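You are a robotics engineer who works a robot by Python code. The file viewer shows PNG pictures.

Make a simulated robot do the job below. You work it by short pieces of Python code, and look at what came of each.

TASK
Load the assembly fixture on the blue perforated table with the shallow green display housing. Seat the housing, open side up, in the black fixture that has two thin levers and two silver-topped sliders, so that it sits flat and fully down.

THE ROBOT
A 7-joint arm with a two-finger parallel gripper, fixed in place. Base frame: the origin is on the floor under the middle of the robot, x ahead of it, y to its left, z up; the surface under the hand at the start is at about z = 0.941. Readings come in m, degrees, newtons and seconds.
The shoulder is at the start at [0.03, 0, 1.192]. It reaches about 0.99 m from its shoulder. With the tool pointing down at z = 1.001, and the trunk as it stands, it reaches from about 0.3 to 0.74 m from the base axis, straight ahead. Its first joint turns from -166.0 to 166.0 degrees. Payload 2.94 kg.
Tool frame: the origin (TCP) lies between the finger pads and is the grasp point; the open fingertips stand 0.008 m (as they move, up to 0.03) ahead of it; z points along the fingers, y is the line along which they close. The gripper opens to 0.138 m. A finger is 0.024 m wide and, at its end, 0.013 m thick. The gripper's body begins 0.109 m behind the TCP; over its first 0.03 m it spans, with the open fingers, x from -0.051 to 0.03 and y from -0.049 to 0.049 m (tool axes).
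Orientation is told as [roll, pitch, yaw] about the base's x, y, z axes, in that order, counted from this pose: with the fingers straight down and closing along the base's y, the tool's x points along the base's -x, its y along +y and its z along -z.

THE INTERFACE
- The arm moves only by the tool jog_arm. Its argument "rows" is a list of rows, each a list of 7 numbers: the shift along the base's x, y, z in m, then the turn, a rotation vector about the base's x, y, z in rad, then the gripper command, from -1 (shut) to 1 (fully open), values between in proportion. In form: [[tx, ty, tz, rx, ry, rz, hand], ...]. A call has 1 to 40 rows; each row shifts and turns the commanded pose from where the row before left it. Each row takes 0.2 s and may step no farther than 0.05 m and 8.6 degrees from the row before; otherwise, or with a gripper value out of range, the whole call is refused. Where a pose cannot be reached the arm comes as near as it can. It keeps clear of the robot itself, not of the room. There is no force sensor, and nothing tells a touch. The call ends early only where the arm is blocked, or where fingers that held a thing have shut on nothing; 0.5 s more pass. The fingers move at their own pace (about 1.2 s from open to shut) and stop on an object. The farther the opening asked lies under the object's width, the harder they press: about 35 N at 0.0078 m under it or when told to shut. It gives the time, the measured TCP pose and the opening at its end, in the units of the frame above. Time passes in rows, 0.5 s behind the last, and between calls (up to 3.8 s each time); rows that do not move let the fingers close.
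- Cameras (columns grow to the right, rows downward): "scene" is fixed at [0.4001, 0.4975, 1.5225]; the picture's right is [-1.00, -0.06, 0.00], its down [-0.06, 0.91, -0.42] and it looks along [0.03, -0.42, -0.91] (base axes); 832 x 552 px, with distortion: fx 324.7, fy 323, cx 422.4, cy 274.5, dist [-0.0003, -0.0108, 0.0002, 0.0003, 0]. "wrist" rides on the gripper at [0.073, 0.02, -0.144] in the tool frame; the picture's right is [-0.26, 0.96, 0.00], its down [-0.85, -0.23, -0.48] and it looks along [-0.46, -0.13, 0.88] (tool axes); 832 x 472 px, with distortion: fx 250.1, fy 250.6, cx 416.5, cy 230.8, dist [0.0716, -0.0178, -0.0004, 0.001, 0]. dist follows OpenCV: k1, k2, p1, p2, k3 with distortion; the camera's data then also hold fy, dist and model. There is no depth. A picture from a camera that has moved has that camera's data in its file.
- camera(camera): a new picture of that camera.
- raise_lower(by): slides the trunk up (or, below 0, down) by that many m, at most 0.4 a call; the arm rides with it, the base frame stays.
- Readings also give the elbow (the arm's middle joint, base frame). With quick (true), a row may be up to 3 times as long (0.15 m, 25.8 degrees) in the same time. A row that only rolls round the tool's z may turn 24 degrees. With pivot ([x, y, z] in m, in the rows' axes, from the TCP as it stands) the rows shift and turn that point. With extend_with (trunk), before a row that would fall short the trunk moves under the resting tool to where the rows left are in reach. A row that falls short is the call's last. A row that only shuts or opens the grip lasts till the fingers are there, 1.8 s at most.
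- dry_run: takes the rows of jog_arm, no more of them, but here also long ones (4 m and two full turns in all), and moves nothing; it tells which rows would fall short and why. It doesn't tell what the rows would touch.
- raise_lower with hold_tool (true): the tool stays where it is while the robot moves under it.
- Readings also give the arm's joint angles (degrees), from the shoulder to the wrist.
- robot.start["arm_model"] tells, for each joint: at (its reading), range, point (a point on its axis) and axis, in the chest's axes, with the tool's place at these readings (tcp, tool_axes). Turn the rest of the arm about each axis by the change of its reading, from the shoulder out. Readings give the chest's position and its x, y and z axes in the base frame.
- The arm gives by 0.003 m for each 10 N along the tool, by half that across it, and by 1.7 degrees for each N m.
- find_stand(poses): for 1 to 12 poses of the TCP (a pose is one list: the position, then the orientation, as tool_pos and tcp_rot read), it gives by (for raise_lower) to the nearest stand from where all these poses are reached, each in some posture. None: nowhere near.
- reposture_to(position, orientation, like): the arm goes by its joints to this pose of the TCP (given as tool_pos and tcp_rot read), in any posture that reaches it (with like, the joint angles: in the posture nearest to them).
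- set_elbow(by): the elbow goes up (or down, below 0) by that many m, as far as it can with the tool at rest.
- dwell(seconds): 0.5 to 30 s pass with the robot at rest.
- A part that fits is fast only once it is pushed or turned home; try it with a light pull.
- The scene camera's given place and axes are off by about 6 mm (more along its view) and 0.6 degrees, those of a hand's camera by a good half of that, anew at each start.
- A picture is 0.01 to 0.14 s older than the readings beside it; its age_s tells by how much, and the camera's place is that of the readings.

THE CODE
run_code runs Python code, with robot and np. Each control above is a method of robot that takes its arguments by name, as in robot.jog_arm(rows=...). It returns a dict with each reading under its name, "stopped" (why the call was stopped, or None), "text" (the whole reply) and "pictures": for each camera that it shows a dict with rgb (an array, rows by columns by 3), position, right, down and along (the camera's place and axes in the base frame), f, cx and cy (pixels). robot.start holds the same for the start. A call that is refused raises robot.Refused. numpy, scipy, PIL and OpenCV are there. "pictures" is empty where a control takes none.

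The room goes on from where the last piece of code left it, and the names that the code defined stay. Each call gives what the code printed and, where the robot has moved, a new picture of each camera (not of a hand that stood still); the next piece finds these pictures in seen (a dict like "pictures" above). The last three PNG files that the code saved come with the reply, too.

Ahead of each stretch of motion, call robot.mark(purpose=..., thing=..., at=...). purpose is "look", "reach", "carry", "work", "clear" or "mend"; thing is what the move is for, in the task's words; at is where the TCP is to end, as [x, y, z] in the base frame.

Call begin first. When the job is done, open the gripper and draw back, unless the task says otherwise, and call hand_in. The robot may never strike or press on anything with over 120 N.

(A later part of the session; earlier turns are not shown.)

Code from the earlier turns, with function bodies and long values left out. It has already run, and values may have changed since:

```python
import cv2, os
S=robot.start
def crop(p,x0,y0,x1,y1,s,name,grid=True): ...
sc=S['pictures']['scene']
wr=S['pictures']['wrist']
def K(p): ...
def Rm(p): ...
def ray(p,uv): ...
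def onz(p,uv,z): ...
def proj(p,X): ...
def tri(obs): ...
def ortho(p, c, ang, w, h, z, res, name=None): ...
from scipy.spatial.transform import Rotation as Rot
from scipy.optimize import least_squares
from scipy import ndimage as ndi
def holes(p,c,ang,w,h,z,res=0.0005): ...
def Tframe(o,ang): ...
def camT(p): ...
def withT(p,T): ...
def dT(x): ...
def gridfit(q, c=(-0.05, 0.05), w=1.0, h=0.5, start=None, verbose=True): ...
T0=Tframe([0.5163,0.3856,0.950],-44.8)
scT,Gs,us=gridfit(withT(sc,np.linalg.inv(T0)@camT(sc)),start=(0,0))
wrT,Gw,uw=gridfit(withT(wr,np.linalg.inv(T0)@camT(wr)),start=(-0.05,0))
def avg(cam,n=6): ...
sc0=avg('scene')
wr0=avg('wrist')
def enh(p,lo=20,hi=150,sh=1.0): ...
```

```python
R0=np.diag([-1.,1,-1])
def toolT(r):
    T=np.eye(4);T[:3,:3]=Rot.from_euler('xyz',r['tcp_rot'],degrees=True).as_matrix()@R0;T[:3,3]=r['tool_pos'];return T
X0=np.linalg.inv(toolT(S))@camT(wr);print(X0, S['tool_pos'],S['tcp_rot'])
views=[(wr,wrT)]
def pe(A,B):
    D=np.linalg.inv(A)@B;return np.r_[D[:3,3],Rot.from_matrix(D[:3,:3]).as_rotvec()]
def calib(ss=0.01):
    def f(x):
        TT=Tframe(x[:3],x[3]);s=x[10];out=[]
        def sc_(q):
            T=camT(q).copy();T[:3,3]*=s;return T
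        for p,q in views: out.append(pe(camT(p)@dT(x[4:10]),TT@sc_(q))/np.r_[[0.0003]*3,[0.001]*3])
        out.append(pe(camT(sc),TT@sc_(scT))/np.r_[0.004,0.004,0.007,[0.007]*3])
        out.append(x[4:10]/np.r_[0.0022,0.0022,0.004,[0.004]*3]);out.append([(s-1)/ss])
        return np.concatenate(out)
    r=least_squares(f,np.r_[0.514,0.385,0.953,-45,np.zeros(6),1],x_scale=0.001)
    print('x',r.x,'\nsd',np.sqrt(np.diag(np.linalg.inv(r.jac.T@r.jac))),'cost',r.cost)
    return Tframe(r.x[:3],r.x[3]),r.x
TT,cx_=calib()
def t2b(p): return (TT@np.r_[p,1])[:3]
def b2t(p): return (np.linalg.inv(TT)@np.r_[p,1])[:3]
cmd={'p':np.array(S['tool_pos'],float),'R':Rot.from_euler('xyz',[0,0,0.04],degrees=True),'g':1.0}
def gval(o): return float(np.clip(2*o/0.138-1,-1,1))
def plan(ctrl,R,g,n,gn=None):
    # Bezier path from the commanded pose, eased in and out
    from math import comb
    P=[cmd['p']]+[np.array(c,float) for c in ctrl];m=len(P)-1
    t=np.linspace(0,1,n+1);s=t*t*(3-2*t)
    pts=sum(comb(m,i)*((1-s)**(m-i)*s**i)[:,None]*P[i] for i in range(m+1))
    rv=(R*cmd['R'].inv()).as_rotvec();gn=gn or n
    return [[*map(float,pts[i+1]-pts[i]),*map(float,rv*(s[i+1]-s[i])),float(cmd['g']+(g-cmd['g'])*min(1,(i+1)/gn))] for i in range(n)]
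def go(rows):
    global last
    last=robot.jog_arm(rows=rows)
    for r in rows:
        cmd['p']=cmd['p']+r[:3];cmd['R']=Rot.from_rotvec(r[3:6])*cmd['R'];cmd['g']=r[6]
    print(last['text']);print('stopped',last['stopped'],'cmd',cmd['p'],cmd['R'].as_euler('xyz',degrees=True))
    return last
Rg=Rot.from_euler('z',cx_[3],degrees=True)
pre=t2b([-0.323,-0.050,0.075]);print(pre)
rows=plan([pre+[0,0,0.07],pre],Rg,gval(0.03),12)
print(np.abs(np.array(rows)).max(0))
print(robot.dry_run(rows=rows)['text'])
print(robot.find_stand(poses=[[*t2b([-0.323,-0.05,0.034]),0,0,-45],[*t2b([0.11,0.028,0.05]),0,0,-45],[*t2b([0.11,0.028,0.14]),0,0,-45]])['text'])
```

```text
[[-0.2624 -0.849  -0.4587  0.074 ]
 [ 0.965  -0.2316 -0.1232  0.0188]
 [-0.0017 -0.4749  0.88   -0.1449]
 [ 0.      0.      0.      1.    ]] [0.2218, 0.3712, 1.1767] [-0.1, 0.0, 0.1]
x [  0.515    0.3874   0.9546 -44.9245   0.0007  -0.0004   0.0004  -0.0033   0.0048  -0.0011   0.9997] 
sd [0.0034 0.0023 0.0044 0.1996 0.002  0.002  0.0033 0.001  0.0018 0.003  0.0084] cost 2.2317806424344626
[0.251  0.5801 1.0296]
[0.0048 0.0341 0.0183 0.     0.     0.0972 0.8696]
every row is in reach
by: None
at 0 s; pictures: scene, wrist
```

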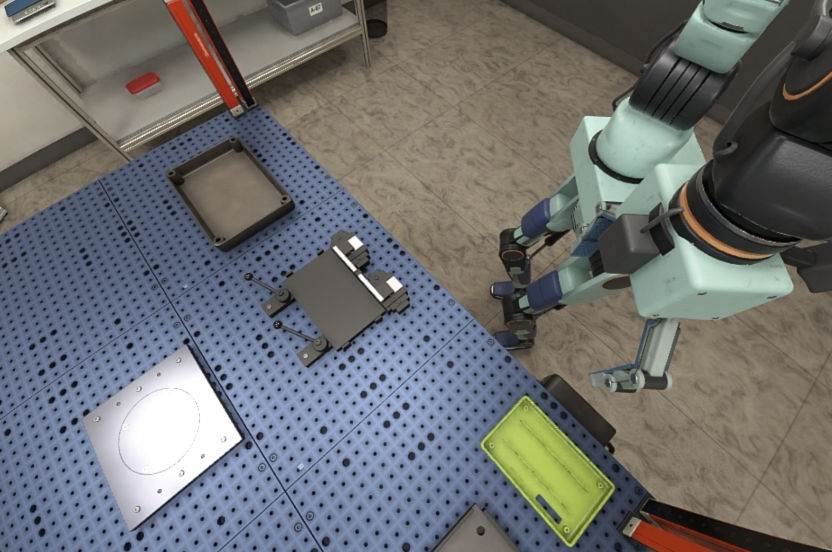

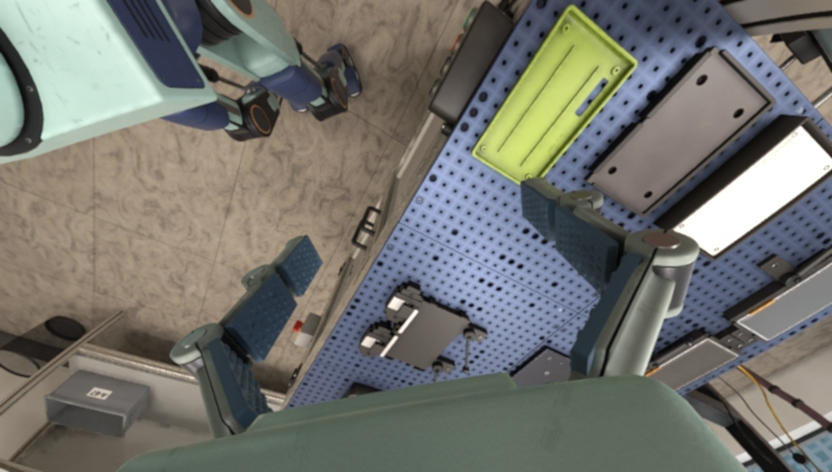

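```python
for q in [[-0.323,-0.05,0.034],[0.11,0.028,0.05],[0.11,0.028,0.08],[0.11,0.028,0.10],[0.11,0.028,0.12],[0.11,0.028,0.14]]:
    print(q,t2b(q),robot.find_stand(poses=[[*map(float,t2b(q)),0,0,-45]])['text'])
def route(pts,R):
    rows=[];p=cmd['p'];rv=(R*cmd['R'].inv()).as_rotvec()
    for q in pts:
        b=t2b(q);rows.append([*map(float,b-p),*map(float,rv),-0.5]);p=b;rv=np.zeros(3)
    return rows
print(robot.dry_run(rows=route([[-0.323,-0.05,0.075],[-0.323,-0.05,0.034],[-0.3,-0.04,0.11],[-0.1,0.0,0.12],[0.11,0.028,0.11],[0.11,0.028,0.08],[0.11,0.028,0.05],[0.11,0.028,0.14]],Rg))['text'])
```

```text
[-0.323, -0.05, 0.034] [0.251  0.5801 0.9886] by: 0.0
[0.11, 0.028, 0.05] [0.6126 0.3295 1.0046] by: 0.0
[0.11, 0.028, 0.08] [0.6126 0.3295 1.0346] by: None
[0.11, 0.028, 0.1] [0.6126 0.3295 1.0546] by: None
[0.11, 0.028, 0.12] [0.6126 0.3295 1.0746] by: None
[0.11, 0.028, 0.14] [0.6126 0.3295 1.0946] by: None
every row is in reach
at 0 s; pictures: scene, wrist
```

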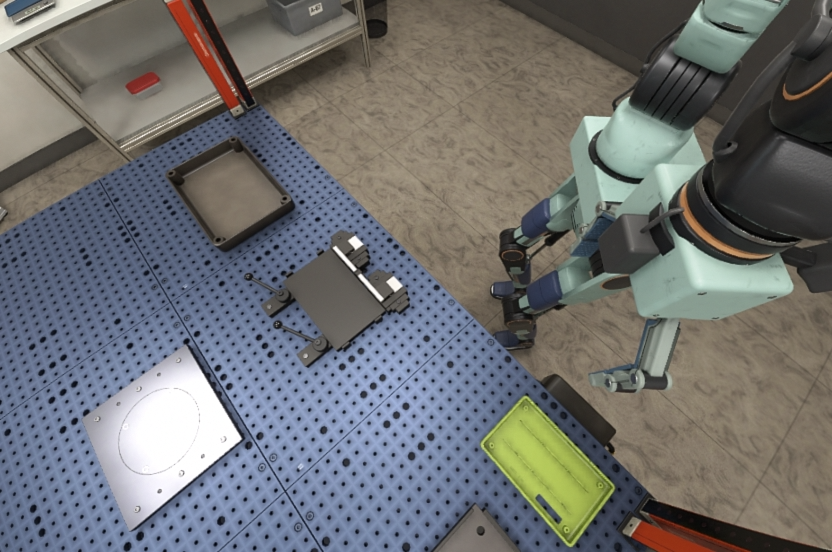

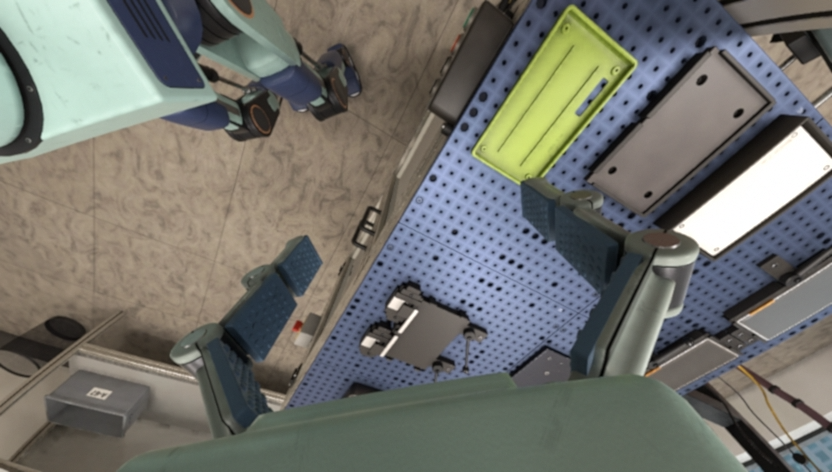

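```python
pre=t2b([-0.323,-0.050,0.066])
robot.mark(purpose="reach",thing="shallow green display housing",at=[float(a) for a in t2b([-0.323,-0.050,0.034])])
go(plan([pre+[0,0,0.07],pre],Rg,gval(0.024),13));
```

```text
clock: 3.0
tool_pos: [0.2502, 0.5805, 1.0219]
tcp_rot: [-0.2, 0.0, -44.9]
opening: 0.0234
joint angles: [-67.6, 47.7, 2.8, 66.9, -2.1, 65.7, 115.1]
elbow: [0.1396, 0.2691, 1.408]
joints allow a turn about the tool's z of: [80.0, -310.0]
trunk travel left (down, up): [-0.412, 0.042]
chest position: [-0.0012, 0.0012, 1.1915]
chest axes: [[1.0, 0.0, 0.0], [0.0, 1.0, -0.0001], [0.0, 0.0001, 1.0]]
stopped None cmd [0.251  0.5801 1.0206] [  0.       0.     -44.9245]
at 3 s; pictures: scene, wrist
```

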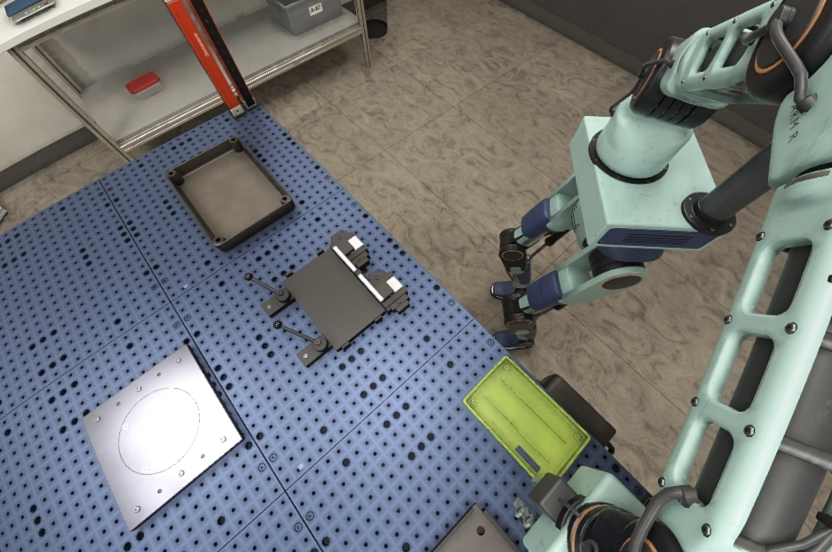

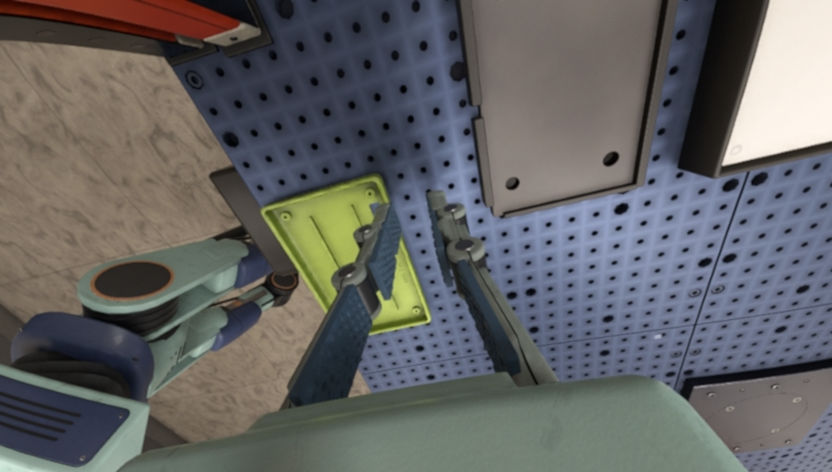

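```python
def wristT(p,c,w=0.6,h=0.5,start=None,add=True):
    q=withT(p,np.linalg.inv(TT)@camT(p)@dT(cx_[4:10]))
    q,G,uv=gridfit(q,c=c,w=w,h=h,start=start)
    if add: views.append((p,q))
    return q
w1=avg('wrist',4);s1=avg('scene',4)
print(np.abs(s1['rgbf']-seen['scene']['rgb']).max(),w1['position'],seen['wrist']['position'],last['pictures']['wrist']['position'] if 'wrist' in last['pictures'] else None)
w1T=wristT(w1,(-0.25,0.05))
print(w1T['position'])
TT,cx_=calib()
s1T=dict(scT);s1T['rgb']=s1['rgb']
ortho(s1T,(-0.25,-0.11),0,0.24,0.16,0.0115,0.0002,'a.png');
ortho(w1T,(-0.25,-0.11),0,0.24,0.16,0.0115,0.0002,'b.png');
crop(w1,250,160,510,350,5,'c.png')
```

```text
57.0 [0.213  0.6453 1.166 ] [0.213  0.6453 1.166 ] None
n 252 of 254 rms 0.10965599021542655
[-0.3959 -0.0304  0.2116]
x [  0.5157   0.3872   0.9533 -44.9413   0.0004  -0.0009  -0.0001  -0.0034   0.0044  -0.0014   1.0037] 
sd [0.0006 0.0006 0.0029 0.1782 0.0011 0.0015 0.0026 0.0007 0.0016 0.0027 0.0025] cost 2.878404658440747
at 3 s; pictures: a.png, b.png, c.png
```

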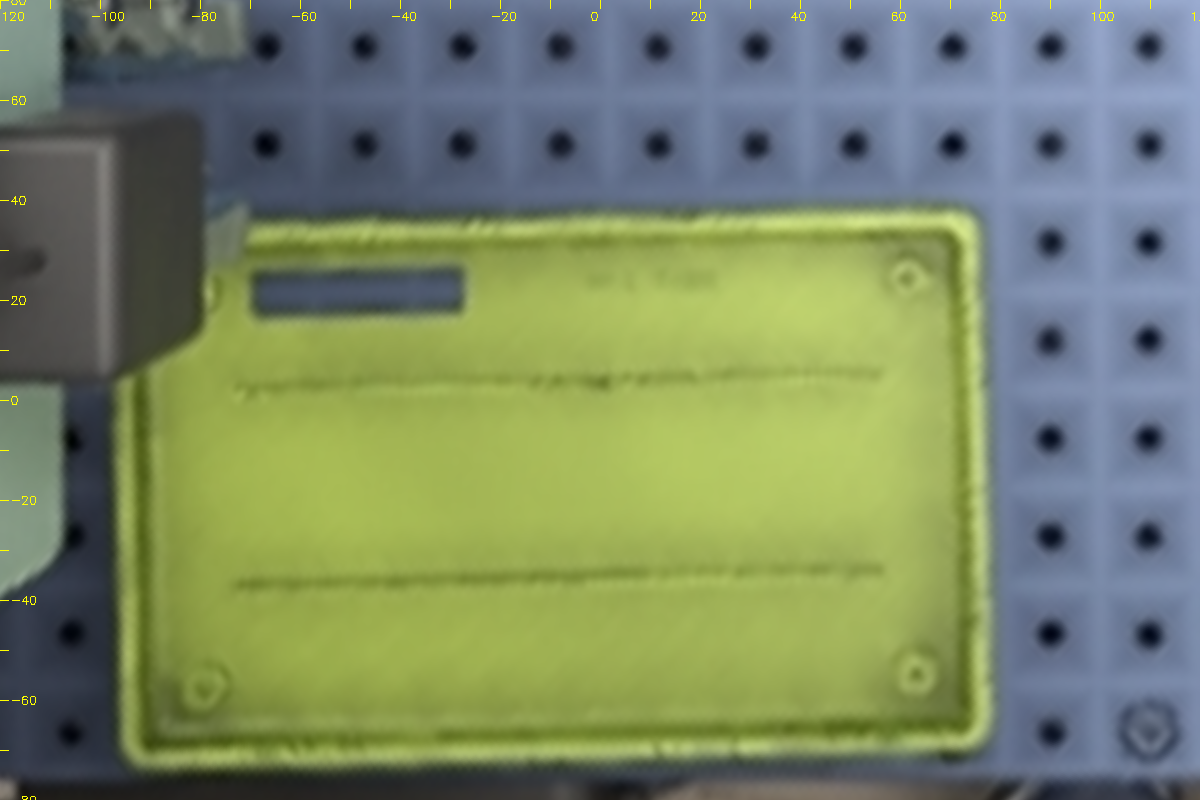

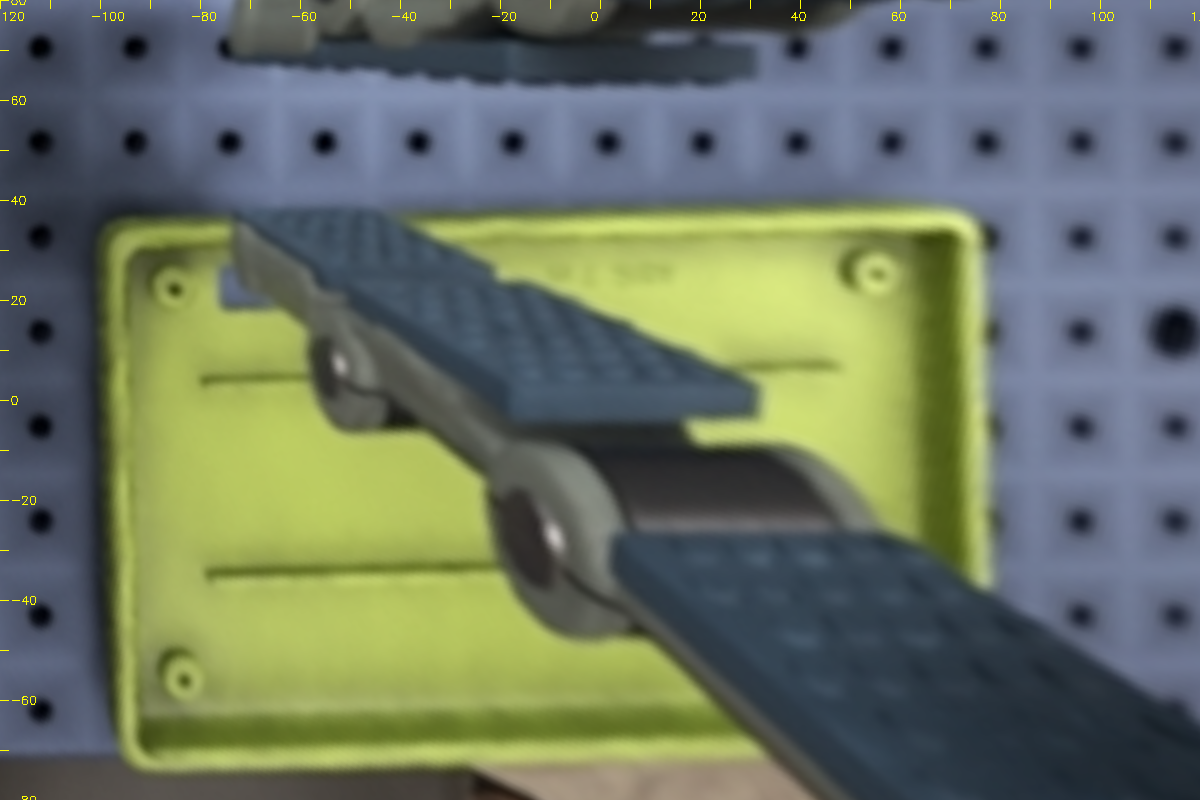

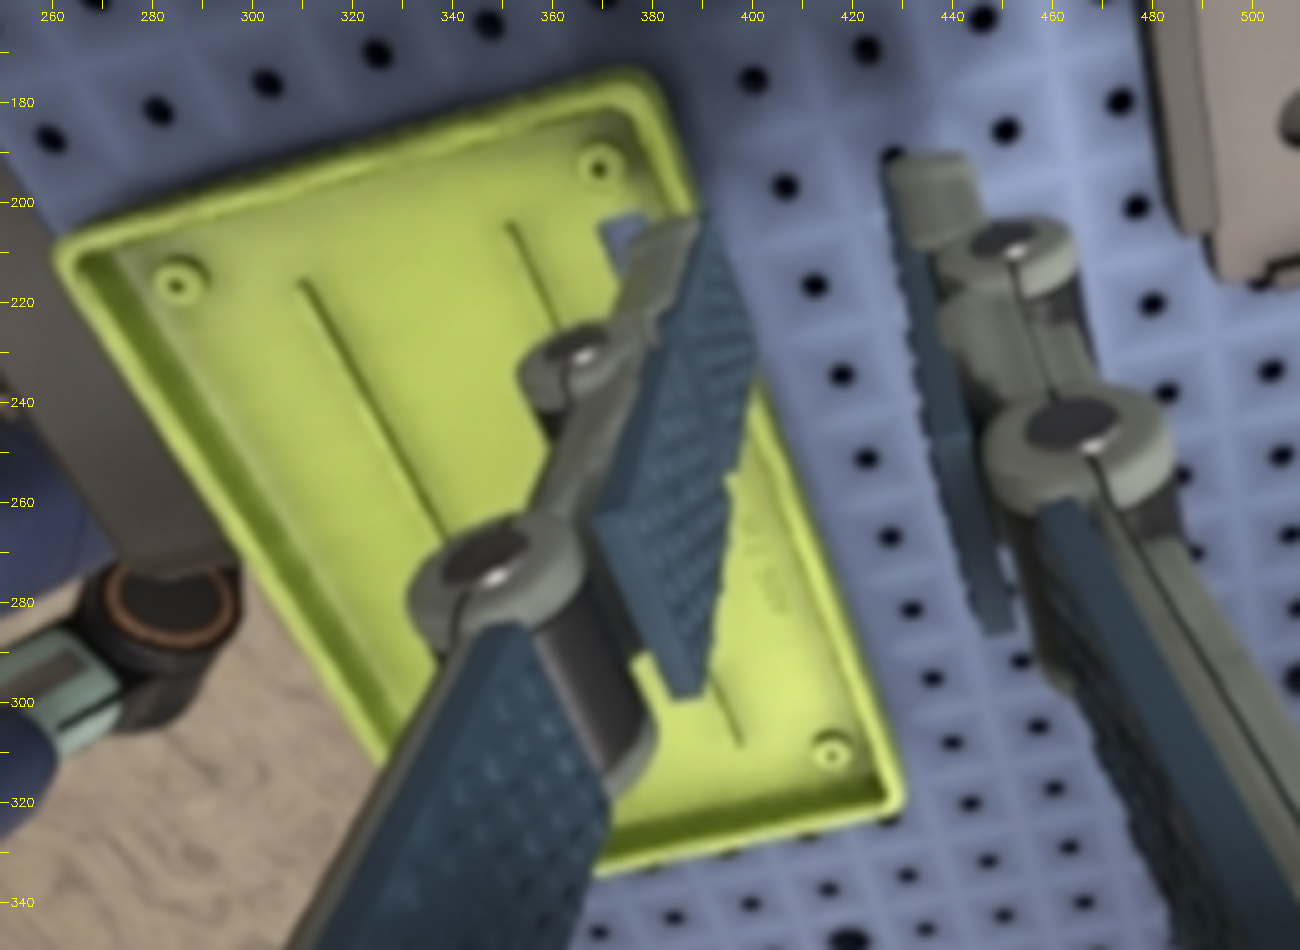

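```python
crop(sc0,580,355,630,405,16,'a.png')
crop(wr0,510,168,580,248,12,'b.png')
crop(s1,500,485,550,535,16,'c.png')
for a in [(369.3,193.2),(284.8,216.6),(415.9,310.6)]:
    print(onz(w1T,a,0.006))
```

```text
[[-0.3336 -0.0894  0.006 ]]
[[-0.3316 -0.1697  0.006 ]]
[[-0.1892 -0.0862  0.006 ]]
at 3 s; pictures: a.png, b.png, c.png
```

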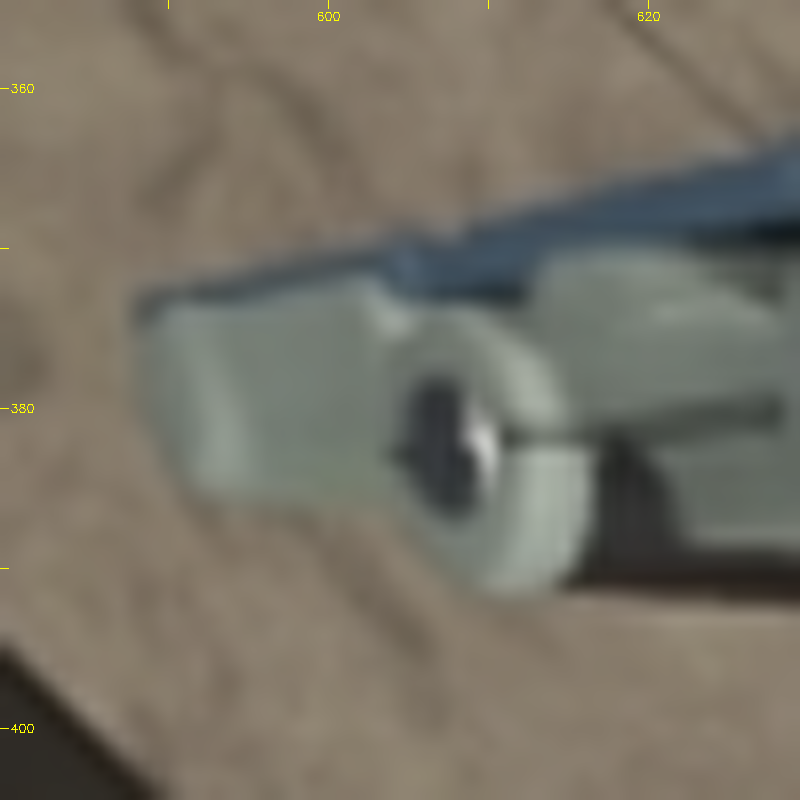

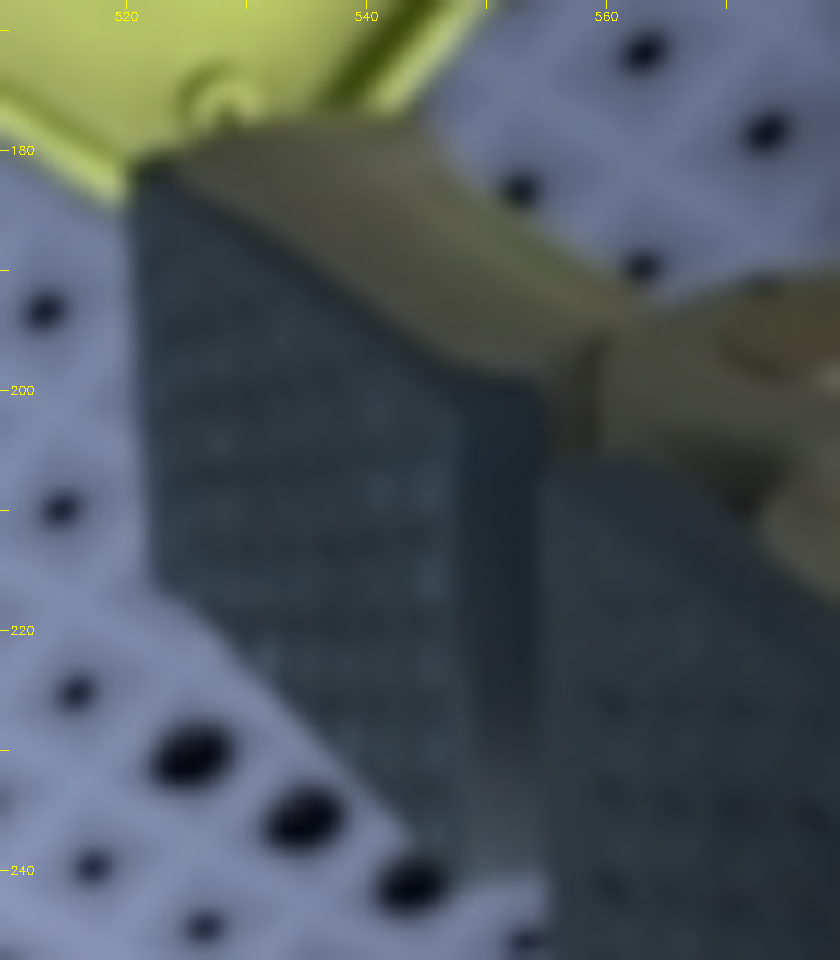

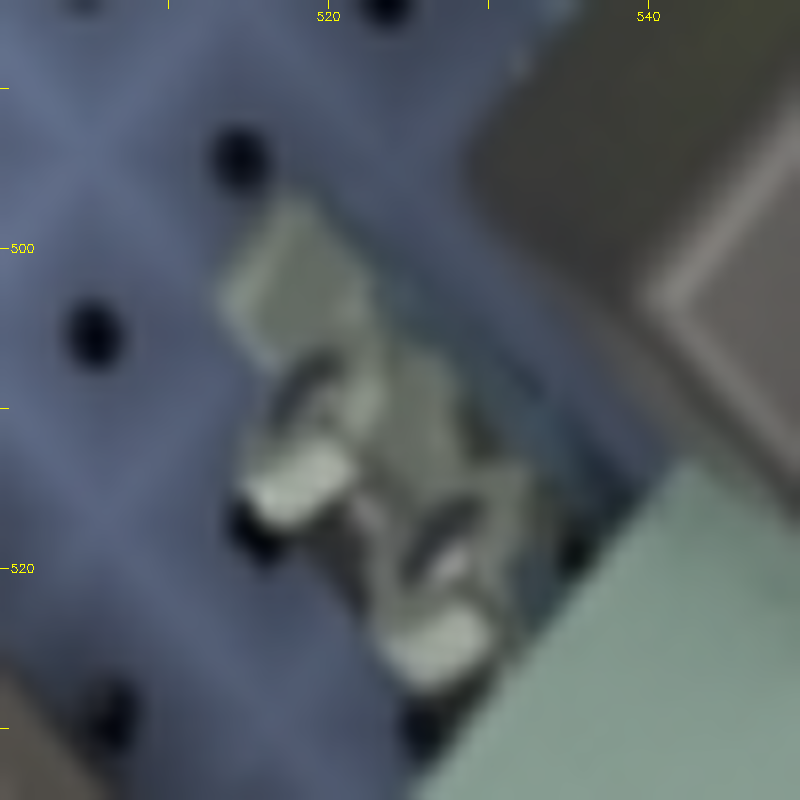

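```python
def t2b(p): return (TT@np.r_[np.array(p)*cx_[10],1])[:3]
def b2t(p): return (np.linalg.inv(TT)@np.r_[p,1])[:3]/cx_[10]
X,e=tri([(scT,(587.8,373)),(wrT,(521.8,215.8))]);print(X,e,np.linalg.inv(toolT(S))@np.r_[t2b(X),1])
print(b2t(last['tool_pos']))
def profile(p,A,B,n,offs,ns=40):
    # mean colour along segment A-B shifted by offs*n
    A,B,n=map(np.array,(A,B,n));t=np.linspace(0,1,ns)[:,None];out=[]
    im=p.get('rgbf',p['rgb']).astype(np.float32)
    P=(A+t*(B-A))[None]+np.array(offs)[:,None,None]*n
    uv=proj(p,P.reshape(-1,3)).reshape(len(offs),ns,2).astype(np.float32)
    return cv2.remap(im,uv[...,0],uv[...,1],cv2.INTER_CUBIC).mean(1)
Hc=np.array([(-0.3316-0.1892)/2,(-0.1697-0.0862)/2,0]);Hy=np.degrees(np.arctan2(0.0032,0.1444));print(Hc,Hy)
HT=Tframe(Hc,1.3)
w1H=withT(w1T,np.linalg.inv(HT)@camT(w1T));s1H=withT(s1T,np.linalg.inv(HT)@camT(s1T));s1H['rgbf']=s1['rgbf']
H0=Tframe([-0.3229,-0.1019,0],0.1)
w0H=withT(wrT,np.linalg.inv(H0)@camT(wrT));s0H=withT(scT,np.linalg.inv(H0)@camT(scT))
import matplotlib
print(matplotlib.__version__)
```

```text
[-0.2366 -0.1634  0.2197] [array([-0., -0.]), array([ 0., -0.])] [-0.0101  0.0676  0.0027  1.    ]
[-0.3233 -0.0505  0.0684]
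[-0.2604 -0.128   0.    ] 1.2695047767514271
Traceback (most recent call last):
  File "code11", line 17, in <module>
    import matplotlib
ModuleNotFoundError: No module named 'matplotlib'
at 3 s; pictures: none, as the robot has not moved
```

```python
def edge(p,A,B,n,lo,hi,ch=lambda c:c[:,1],sign=-1):
    offs=np.arange(lo,hi,0.00005);v=ch(profile(p,A,B,n,offs));d=sign*np.gradient(ndi.gaussian_filter1d(v,3));i=np.argmax(d)
    a=b=i
    while a>0 and d[a-1]>0.5*d[i]:a-=1
    while b<len(d)-1 and d[b+1]>0.5*d[i]:b+=1
    w=d[a:b+1]-0.5*d[i]
    return round(1000*float((offs[a:b+1]*w).sum()/w.sum()),2)
z=0.0115
for nm,p in [('w1',w1H),('s1',s1H),('w0',w0H),('s0',s0H)]:
    print(nm,p['position'])
    for sd,A,B,n,c in [('+v',(0.0,0,z),(0.06,0,z),(0,1,0),0.054),('-v',(-0.07,0,z),(0.02,0,z),(0,-1,0),0.054),('+u',(0,-0.015,z),(0,0.025,z),(1,0,0),0.087),('-u',(0,-0.04,z),(0,0.015,z),(-1,0,0),0.087)]:
        print('  ',sd,'outer',edge(p,A,B,n,c-0.0015,c+0.004),'chroma',edge(p,A,B,n,c-0.0015,c+0.005,lambda c:c[:,1]-c[:,2]),'inner',edge(p,A,B,n,c-0.006,c-0.001,sign=1),'foot',edge(p,A,B,n,c-0.016,c-0.004))
ortho(enh(w1H,0,230,0.5),(-0.065,-0.035),0,0.06,0.05,0.0115,0.00006,'a.png');
ortho(enh(w1H,0,230,0.5),(0.065,0.035),0,0.06,0.05,0.0115,0.00006,'b.png');
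ortho(enh(w1H,0,200,0.5),(-0.065,0.04),0,0.06,0.05,0.0115,0.00006,'c.png');
```

```text
w1 [-0.1332  0.1006  0.2116]
   +v outer 54.27 chroma 55.44 inner 51.04 foot 48.67
   -v outer 54.46 chroma 54.56 inner 50.19 foot 43.68
   +u outer 87.98 chroma 88.0 inner 83.4 foot 73.93
   -u outer 86.83 chroma 87.83 inner 83.77 foot 76.87
s1 [0.1061 0.1209 0.5689]
   +v outer 54.03 chroma 54.86 inner 50.88 foot 48.1
   -v outer 54.04 chroma 54.25 inner 50.36 foot 47.31
   +u outer 87.49 chroma 87.83 inner 84.47 foot 81.49
   -u outer 86.44 chroma 86.83 inner 82.78 foot 79.68
w0 [ 0.0601 -0.1551  0.3665]
   +v outer 54.75 chroma 54.88 inner 50.29 foot 44.91
   -v outer 53.9 chroma 54.85 inner 49.92 foot 43.31
   +u outer 86.8 chroma 87.12 inner 83.61 foot 80.86
   -u outer 87.09 chroma 87.2 inner 83.29 foot 79.69
s0 [0.166  0.097  0.5689]
   +v outer 54.08 chroma 54.5 inner 50.77 foot 47.73
   -v outer 54.11 chroma 54.49 inner 50.46 foot 47.58
   +u outer 86.87 chroma 87.64 inner 83.64 foot 81.25
   -u outer 87.15 chroma 87.34 inner 83.34 foot 79.21
at 3 s; pictures: a.png, b.png, c.png
```

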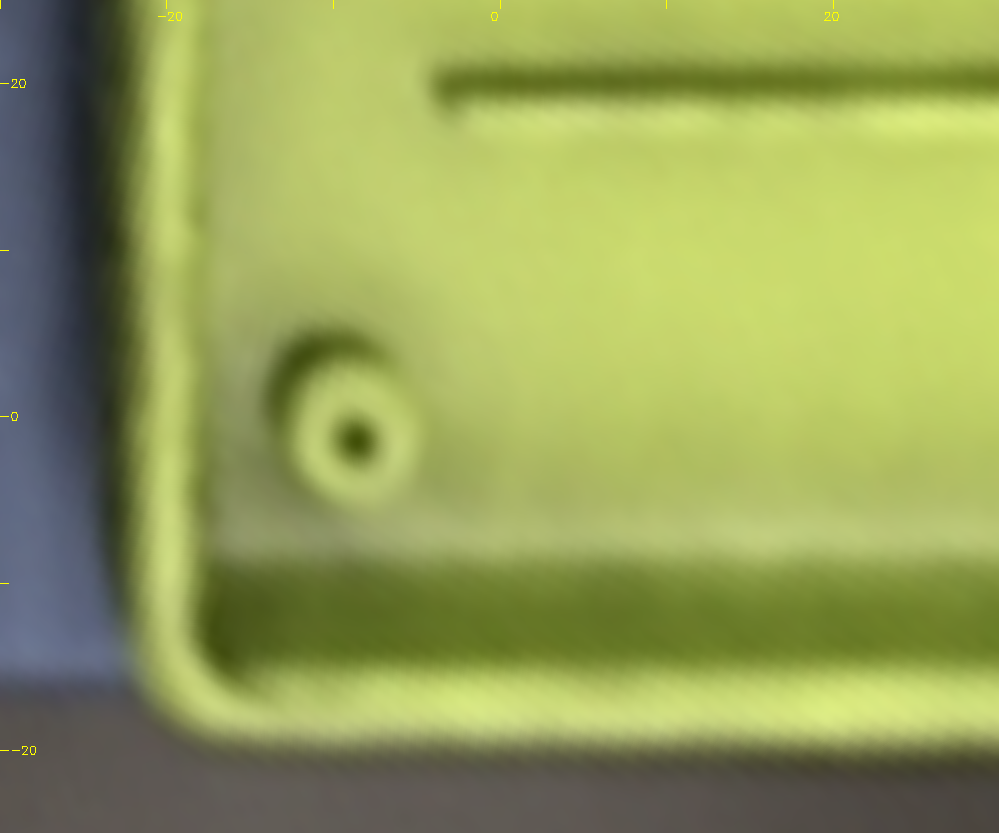

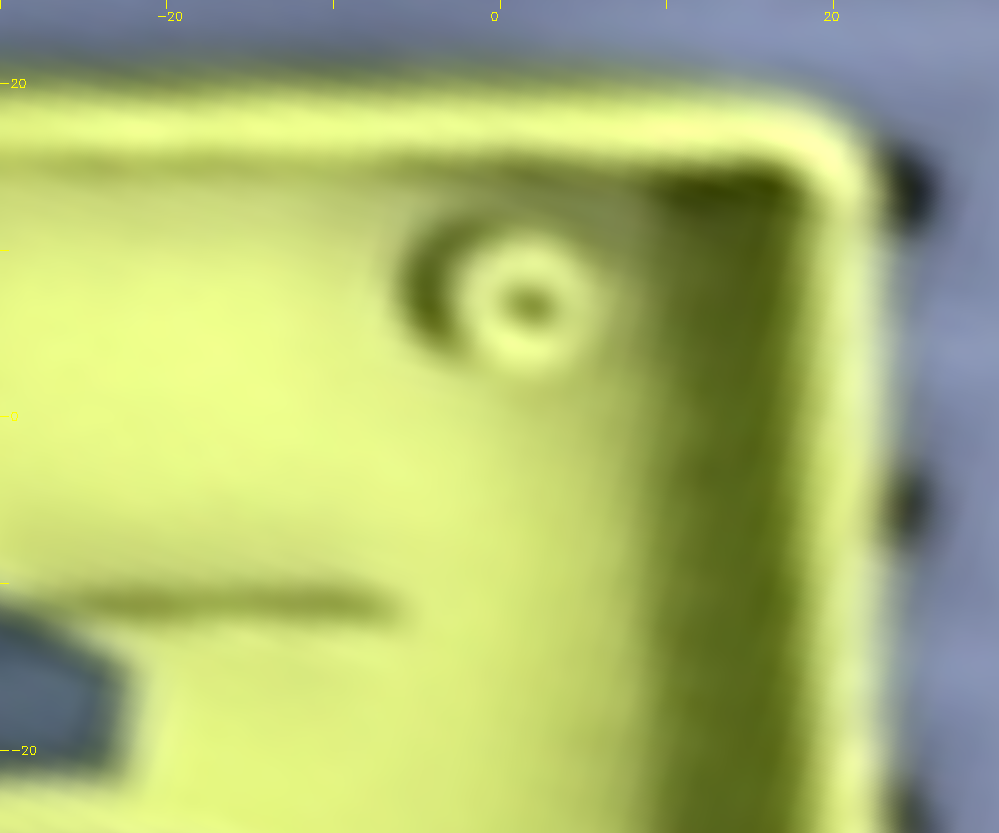

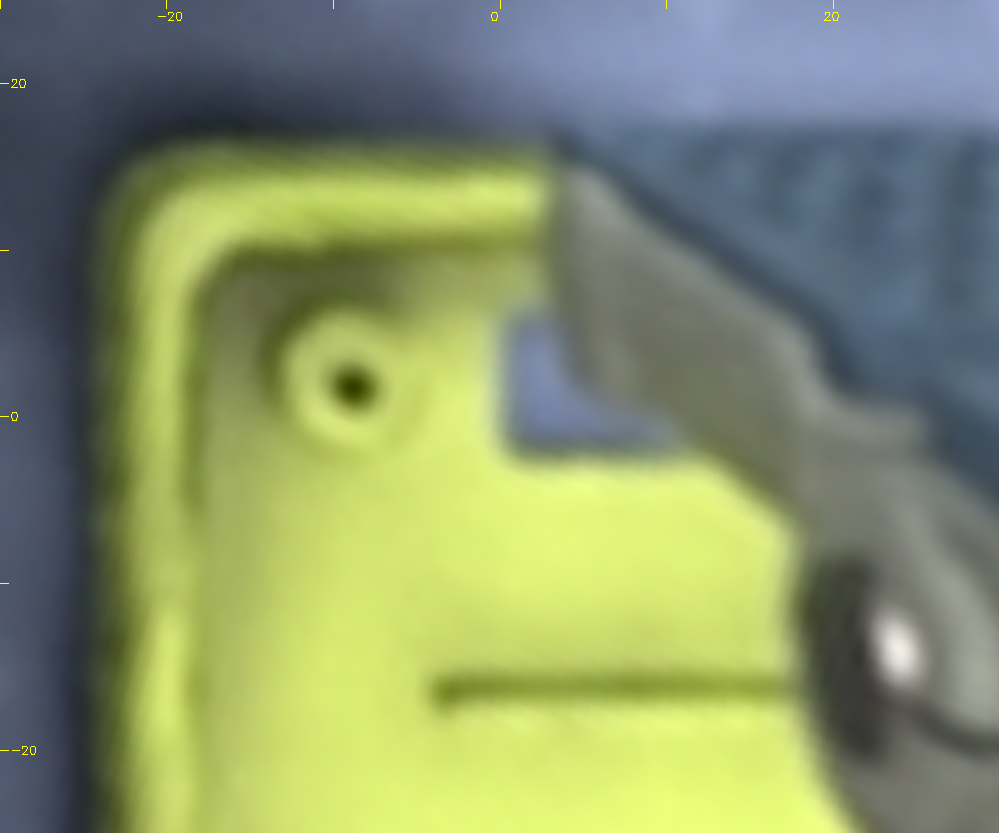

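```python
r1=dict(last)
Xn=np.eye(4);Xn[:3,:3]=X0[:3,:3]
fing=[(toolT(S),np.array([-0.2366,-0.1634,0.2197]),np.array([-0.0115,0.0689,0.008]),np.array([1.2,1.2,1.2])*1e-3),
      (toolT(r1),np.array([-0.3231,-0.0525,0.0435]),np.array([0,0,0.029]),np.array([0.7,0.7,1.2])*1e-3)]
def calib(ss=0.005):
    def f(x):
        TT=Tframe(x[:3],x[3]);s=x[10];out=[]
        def sc_(q):
            T=camT(q).copy();T[:3,3]*=s;return T
        for p,q in views: out.append(pe(camT(p)@dT(x[4:10]),TT@sc_(q))/np.r_[[0.0005]*3,[0.0015]*3])
        out.append(pe(camT(sc),TT@sc_(scT))/np.r_[0.004,0.004,0.007,[0.007]*3])
        for T,a,b,sd in fing: out.append(((np.linalg.inv(T)@TT@np.r_[a*s,1])[:3]-b)/sd)
        out.append(x[4:10]/np.r_[0.0022,0.0022,0.004,[0.004]*3]);out.append([(s-1)/ss])
        return np.concatenate(out)
    r=least_squares(f,np.r_[0.514,0.385,0.953,-45,np.zeros(6),1],x_scale=0.001)
    print('x',r.x,'\nsd',np.sqrt(np.diag(np.linalg.inv(r.jac.T@r.jac))),'cost',r.cost)
    return Tframe(r.x[:3],r.x[3]),r.x
TT,cx_=calib()
tipC=np.linalg.inv(camT(w1T))@np.r_[-0.3231,-0.0525,0.0435,1]   # middle of the fingertips in the wrist camera's frame
def dv(d): return TT[:3,:3]@np.array(d,float)*cx_[10]
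tgt=cmd['p']+dv(np.array([-0.2612,-0.0755,0.005])-[-0.3231,-0.0525,0.0435]);print(tgt)
Rg=Rot.from_euler('z',cx_[3]+1.3,degrees=True)
robot.mark(purpose="reach",thing="shallow green display housing",at=[float(a) for a in tgt])
go(plan([tgt+[0,0,0.035],tgt+[0,0,0.03],tgt+[0,0,0.015],tgt],Rg,cmd['g'],9));
w2=avg('wrist',3);w2T=wristT(w2,(-0.2,0.0));print('tip',camT(w2T)@tipC)
ortho(w2T,(-0.26,-0.11),0,0.22,0.16,0.0115,0.0002,'a.png');
```

```text
x [  0.516    0.3878   0.9492 -45.0594   0.0019  -0.0029   0.0039  -0.0032   0.0033   0.0003   1.0023] 
sd [0.0008 0.0008 0.0009 0.1465 0.0007 0.0007 0.001  0.001  0.0015 0.0023 0.0024] cost 5.34616847591419
[0.2785 0.5199 0.982 ]
clock: 5.1
tool_pos: [0.2777, 0.5201, 0.9827]
tcp_rot: [-0.1, 0.2, -43.7]
opening: 0.0234
joint angles: [-62.7, 43.4, 2.6, 82.2, -1.9, 54.5, 109.4]
elbow: [0.1527, 0.2398, 1.4314]
joints allow a turn about the tool's z of: [100.0, -320.0]
trunk travel left (down, up): [-0.412, 0.042]
chest position: [-0.0012, 0.0011, 1.1915]
chest axes: [[1.0, 0.0, 0.0], [0.0, 1.0, 0.0], [0.0, 0.0, 1.0]]
stopped None cmd [0.2785 0.5199 0.982 ] [  0.       0.     -43.7594]
n 188 of 189 rms 0.11806861086103883
tip [-0.2607 -0.0754  0.0035  1.    ]
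at 5 s; pictures: scene, wrist, a.png
```

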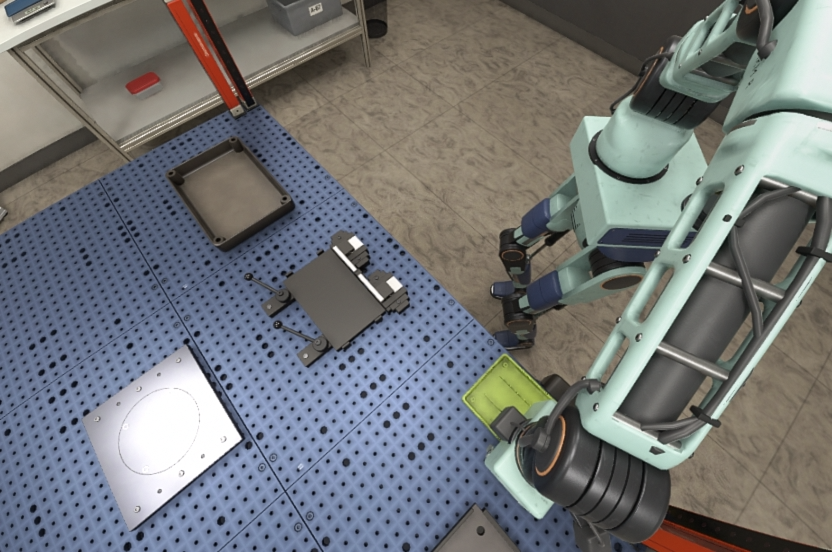

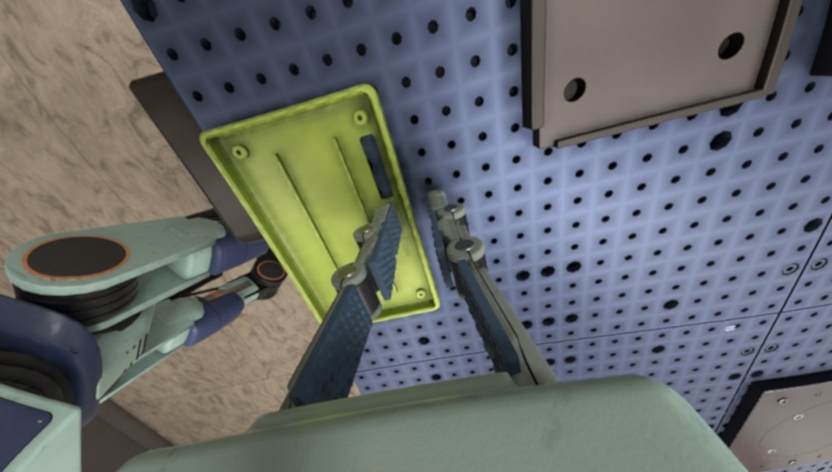

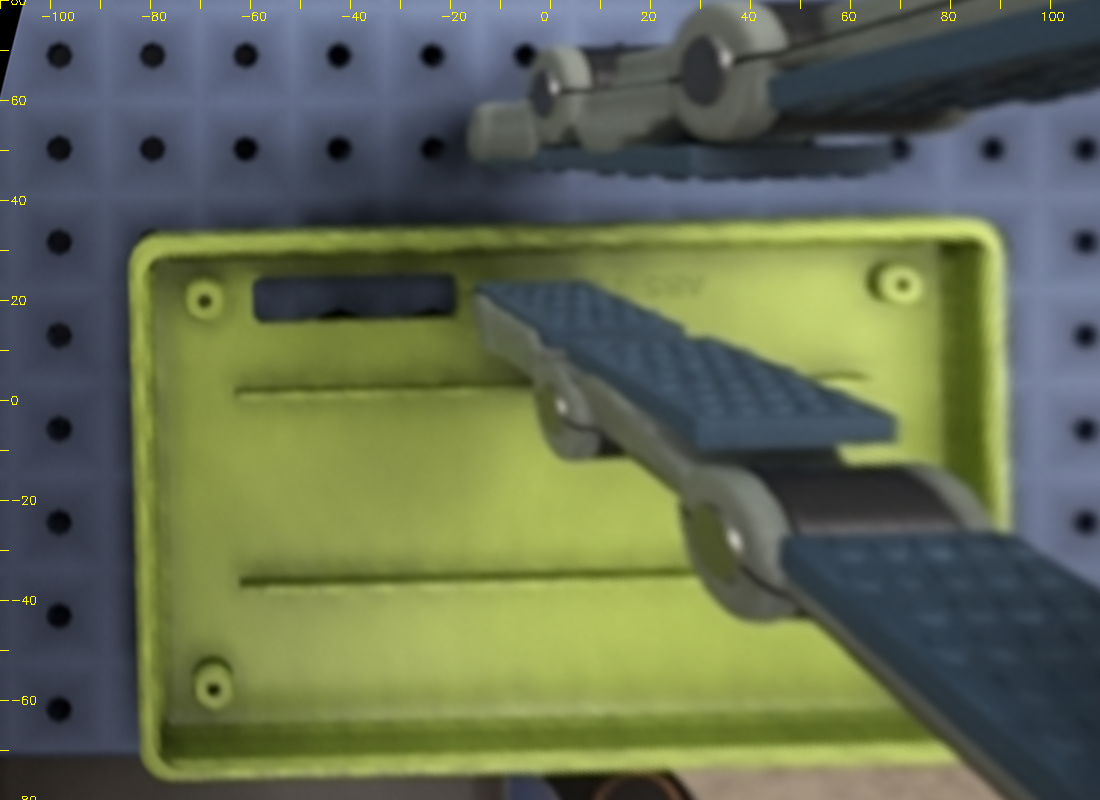

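```python
d=dv([0.004,-0.0022,0.0006])
robot.mark(purpose="reach",thing="shallow green display housing",at=[float(a) for a in cmd['p']+d])
go([[*map(float,d),0,0,0,-1],[0,0,0,0,0,0,-1]]);
w3=avg('wrist',3);w3T=wristT(w3,(-0.2,0.0));print('tip',camT(w3T)@tipC)
ortho(w3T,(-0.26,-0.11),0,0.22,0.16,0.0115,0.0002,'a.png');
```

```text
clock: 5.7
tool_pos: [0.2789, 0.517, 0.9824]
tcp_rot: [-0.1, 0.2, -43.7]
opening: 0.0041
joint angles: [-62.4, 42.9, 2.6, 83.1, -1.9, 54.0, 109.1]
elbow: [0.156, 0.2413, 1.4302]
joints allow a turn about the tool's z of: [100.0, -320.0]
trunk travel left (down, up): [-0.412, 0.042]
chest position: [-0.0011, 0.001, 1.1915]
chest axes: [[1.0, 0.0, -0.0001], [0.0, 1.0, 0.0001], [0.0001, -0.0001, 1.0]]
stopped None cmd [0.2798 0.5155 0.9826] [  0.       0.     -43.7594]
n 181 of 182 rms 0.11542726499989324
tip [-0.2569 -0.0771  0.0037  1.    ]
at 6 s; pictures: scene, wrist, a.png
```

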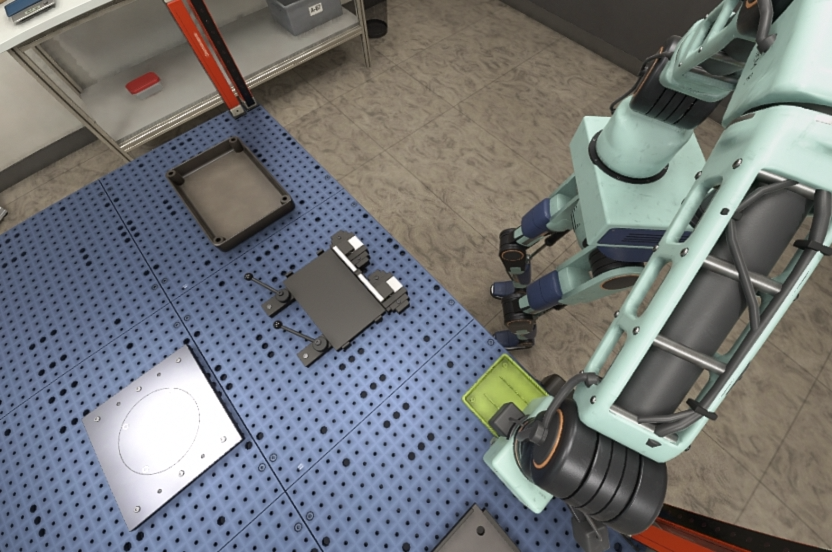

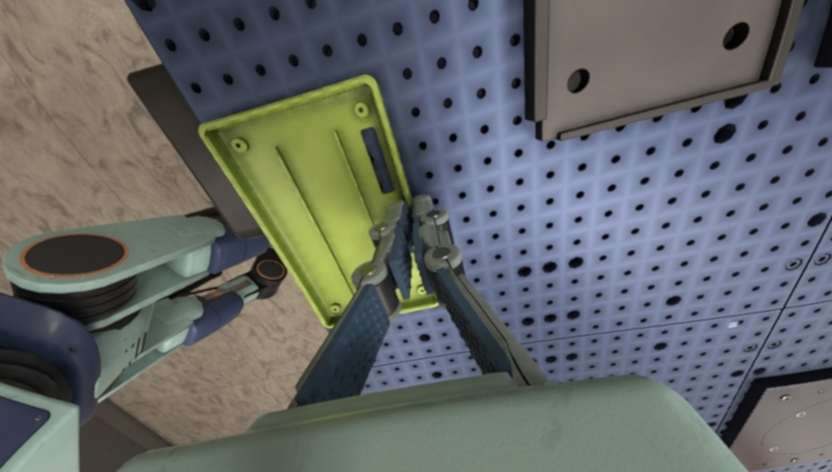

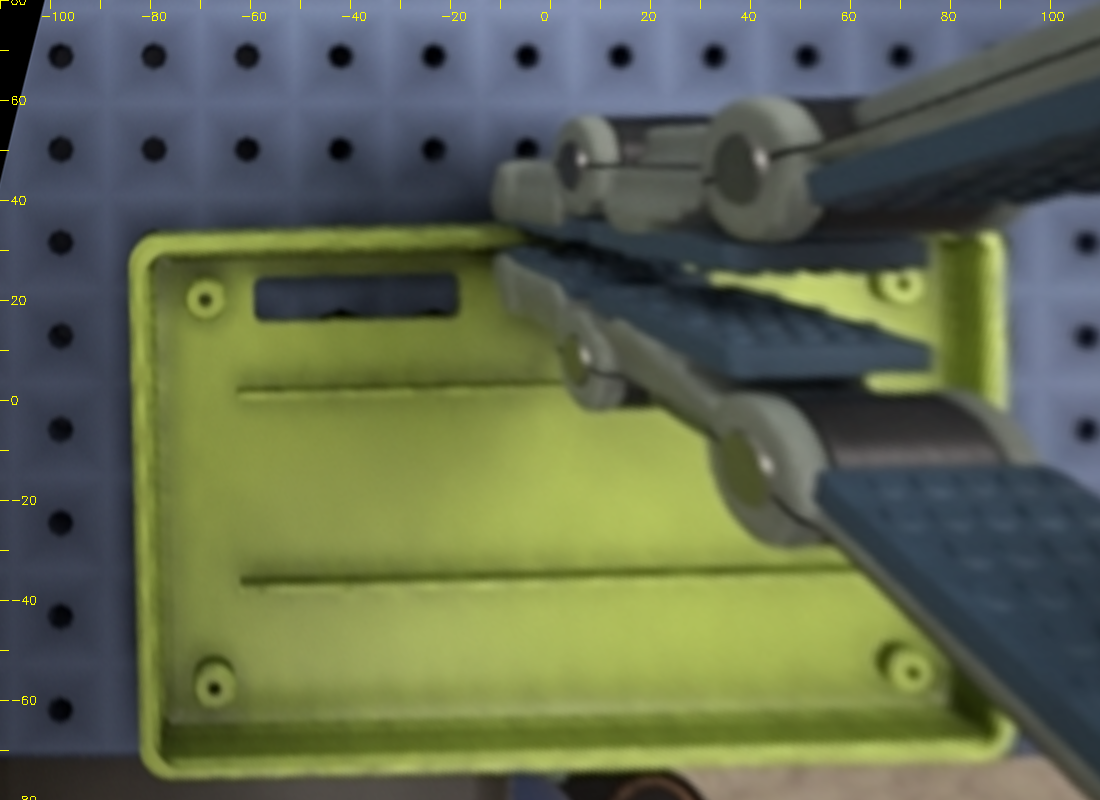

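```python
def bossfind(p,guess,z,rad=0.0022):
    # dark centre of a boss, p given in a frame where the boss top is level at z
    g=np.array(guess,float)
    for it in range(3):
        res=0.0001;im=ortho(p,g,0,0.008,0.008,z,res)[...,1].astype(float)
        f=ndi.gaussian_filter(im,6)-ndi.gaussian_filter(im,16)
        n=im.shape[0];yy,xx=np.mgrid[:n,:n];f2=np.where(np.hypot(xx-n/2,yy-n/2)*res<rad,f,1e9)
        y,x=np.unravel_index(np.argmin(f2),f.shape)
        w=np.clip(0.5*f[y,x]-f,0,None)*(np.hypot(xx-x,yy-y)*res<0.0018)
        if w.sum()<=0: return None
        g=g+np.array([(w*xx).sum()/w.sum()-n/2,-((w*yy).sum()/w.sum()-n/2)])*res
    return np.r_[g,z]
B=np.array([bossfind(w3T,onz(w3T,a,0.006)[0,:2],0.006) for a in [(361.5,110),(238.5,145.5),(422,291.5),(336.5,308.5)]]);print(B)
c=B.mean(0);yaw=np.degrees(np.arctan2(*(B[2]+B[3]-B[0]-B[1])[[1,0]]));print(c,yaw)
H3=Tframe([c[0],c[1],0],yaw);BH=(np.linalg.inv(H3)@np.c_[B,np.ones(4)].T).T[:,:3];print(BH)
w3H=withT(w3T,np.linalg.inv(H3)@camT(w3T));z=0.0115
for sd,A_,B_,n,c_ in [('+v',(-0.07,0,z),(-0.02,0,z),(0,1,0),0.054),('-v',(-0.07,0,z),(0.06,0,z),(0,-1,0),0.054),('+u',(0,0.033,z),(0,0.045,z),(1,0,0),0.087),('-u',(0,-0.04,z),(0,0.04,z),(-1,0,0),0.087)]:
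    print('  ',sd,'outer',edge(w3H,A_,B_,n,c_-0.0015,c_+0.004),'inner',edge(w3H,A_,B_,n,c_-0.006,c_-0.001,sign=1))
p0=cmd['p'].copy()
mid=p0+dv(np.array([-0.08,-0.045,0.07])-H3[:3,3]);fin=p0+dv(np.array([0.11,-0.0237,0.016])-H3[:3,3])
Rp=Rot.from_euler('z',-yaw,degrees=True)*cmd['R']
robot.mark(purpose="carry",thing="shallow green display housing",at=[float(a) for a in fin])
go(plan([p0+[0,0,0.05],p0+dv([0.03,0.02,0.07]),mid],Rp,-1,12));
```

```text
[[-0.329  -0.0911  0.006 ]
 [-0.3271 -0.1714  0.006 ]
 [-0.1845 -0.0879  0.006 ]
 [-0.1826 -0.1682  0.006 ]]
[-0.2558 -0.1296  0.006 ] 1.2768872349218978
[[-0.0723  0.0402  0.006 ]
 [-0.0722 -0.0402  0.006 ]
 [ 0.0722  0.0402  0.006 ]
 [ 0.0723 -0.0402  0.006 ]]
   +v outer 54.78 inner 50.98
   -v outer 54.34 inner 50.17
   +u outer 87.66 inner 83.48
   -u outer 87.37 inner 83.87
clock: 8.5
tool_pos: [0.4628, 0.449, 1.053]
tcp_rot: [0.0, -0.3, -45.2]
opening: 0.0036
joint angles: [-46.0, 46.4, 0.4, 64.0, -0.6, 69.6, 91.6]
elbow: [0.2274, 0.2056, 1.4173]
joints allow a turn about the tool's z of: [90.0, -290.0]
trunk travel left (down, up): [-0.412, 0.042]
chest position: [-0.0012, 0.0012, 1.1915]
chest axes: [[1.0, 0.0, 0.0], [0.0, 1.0, -0.0001], [0.0, 0.0001, 1.0]]
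stopped None cmd [0.4643 0.4507 1.0528] [  0.       0.     -45.0363]
at 8 s; pictures: scene, wrist
```

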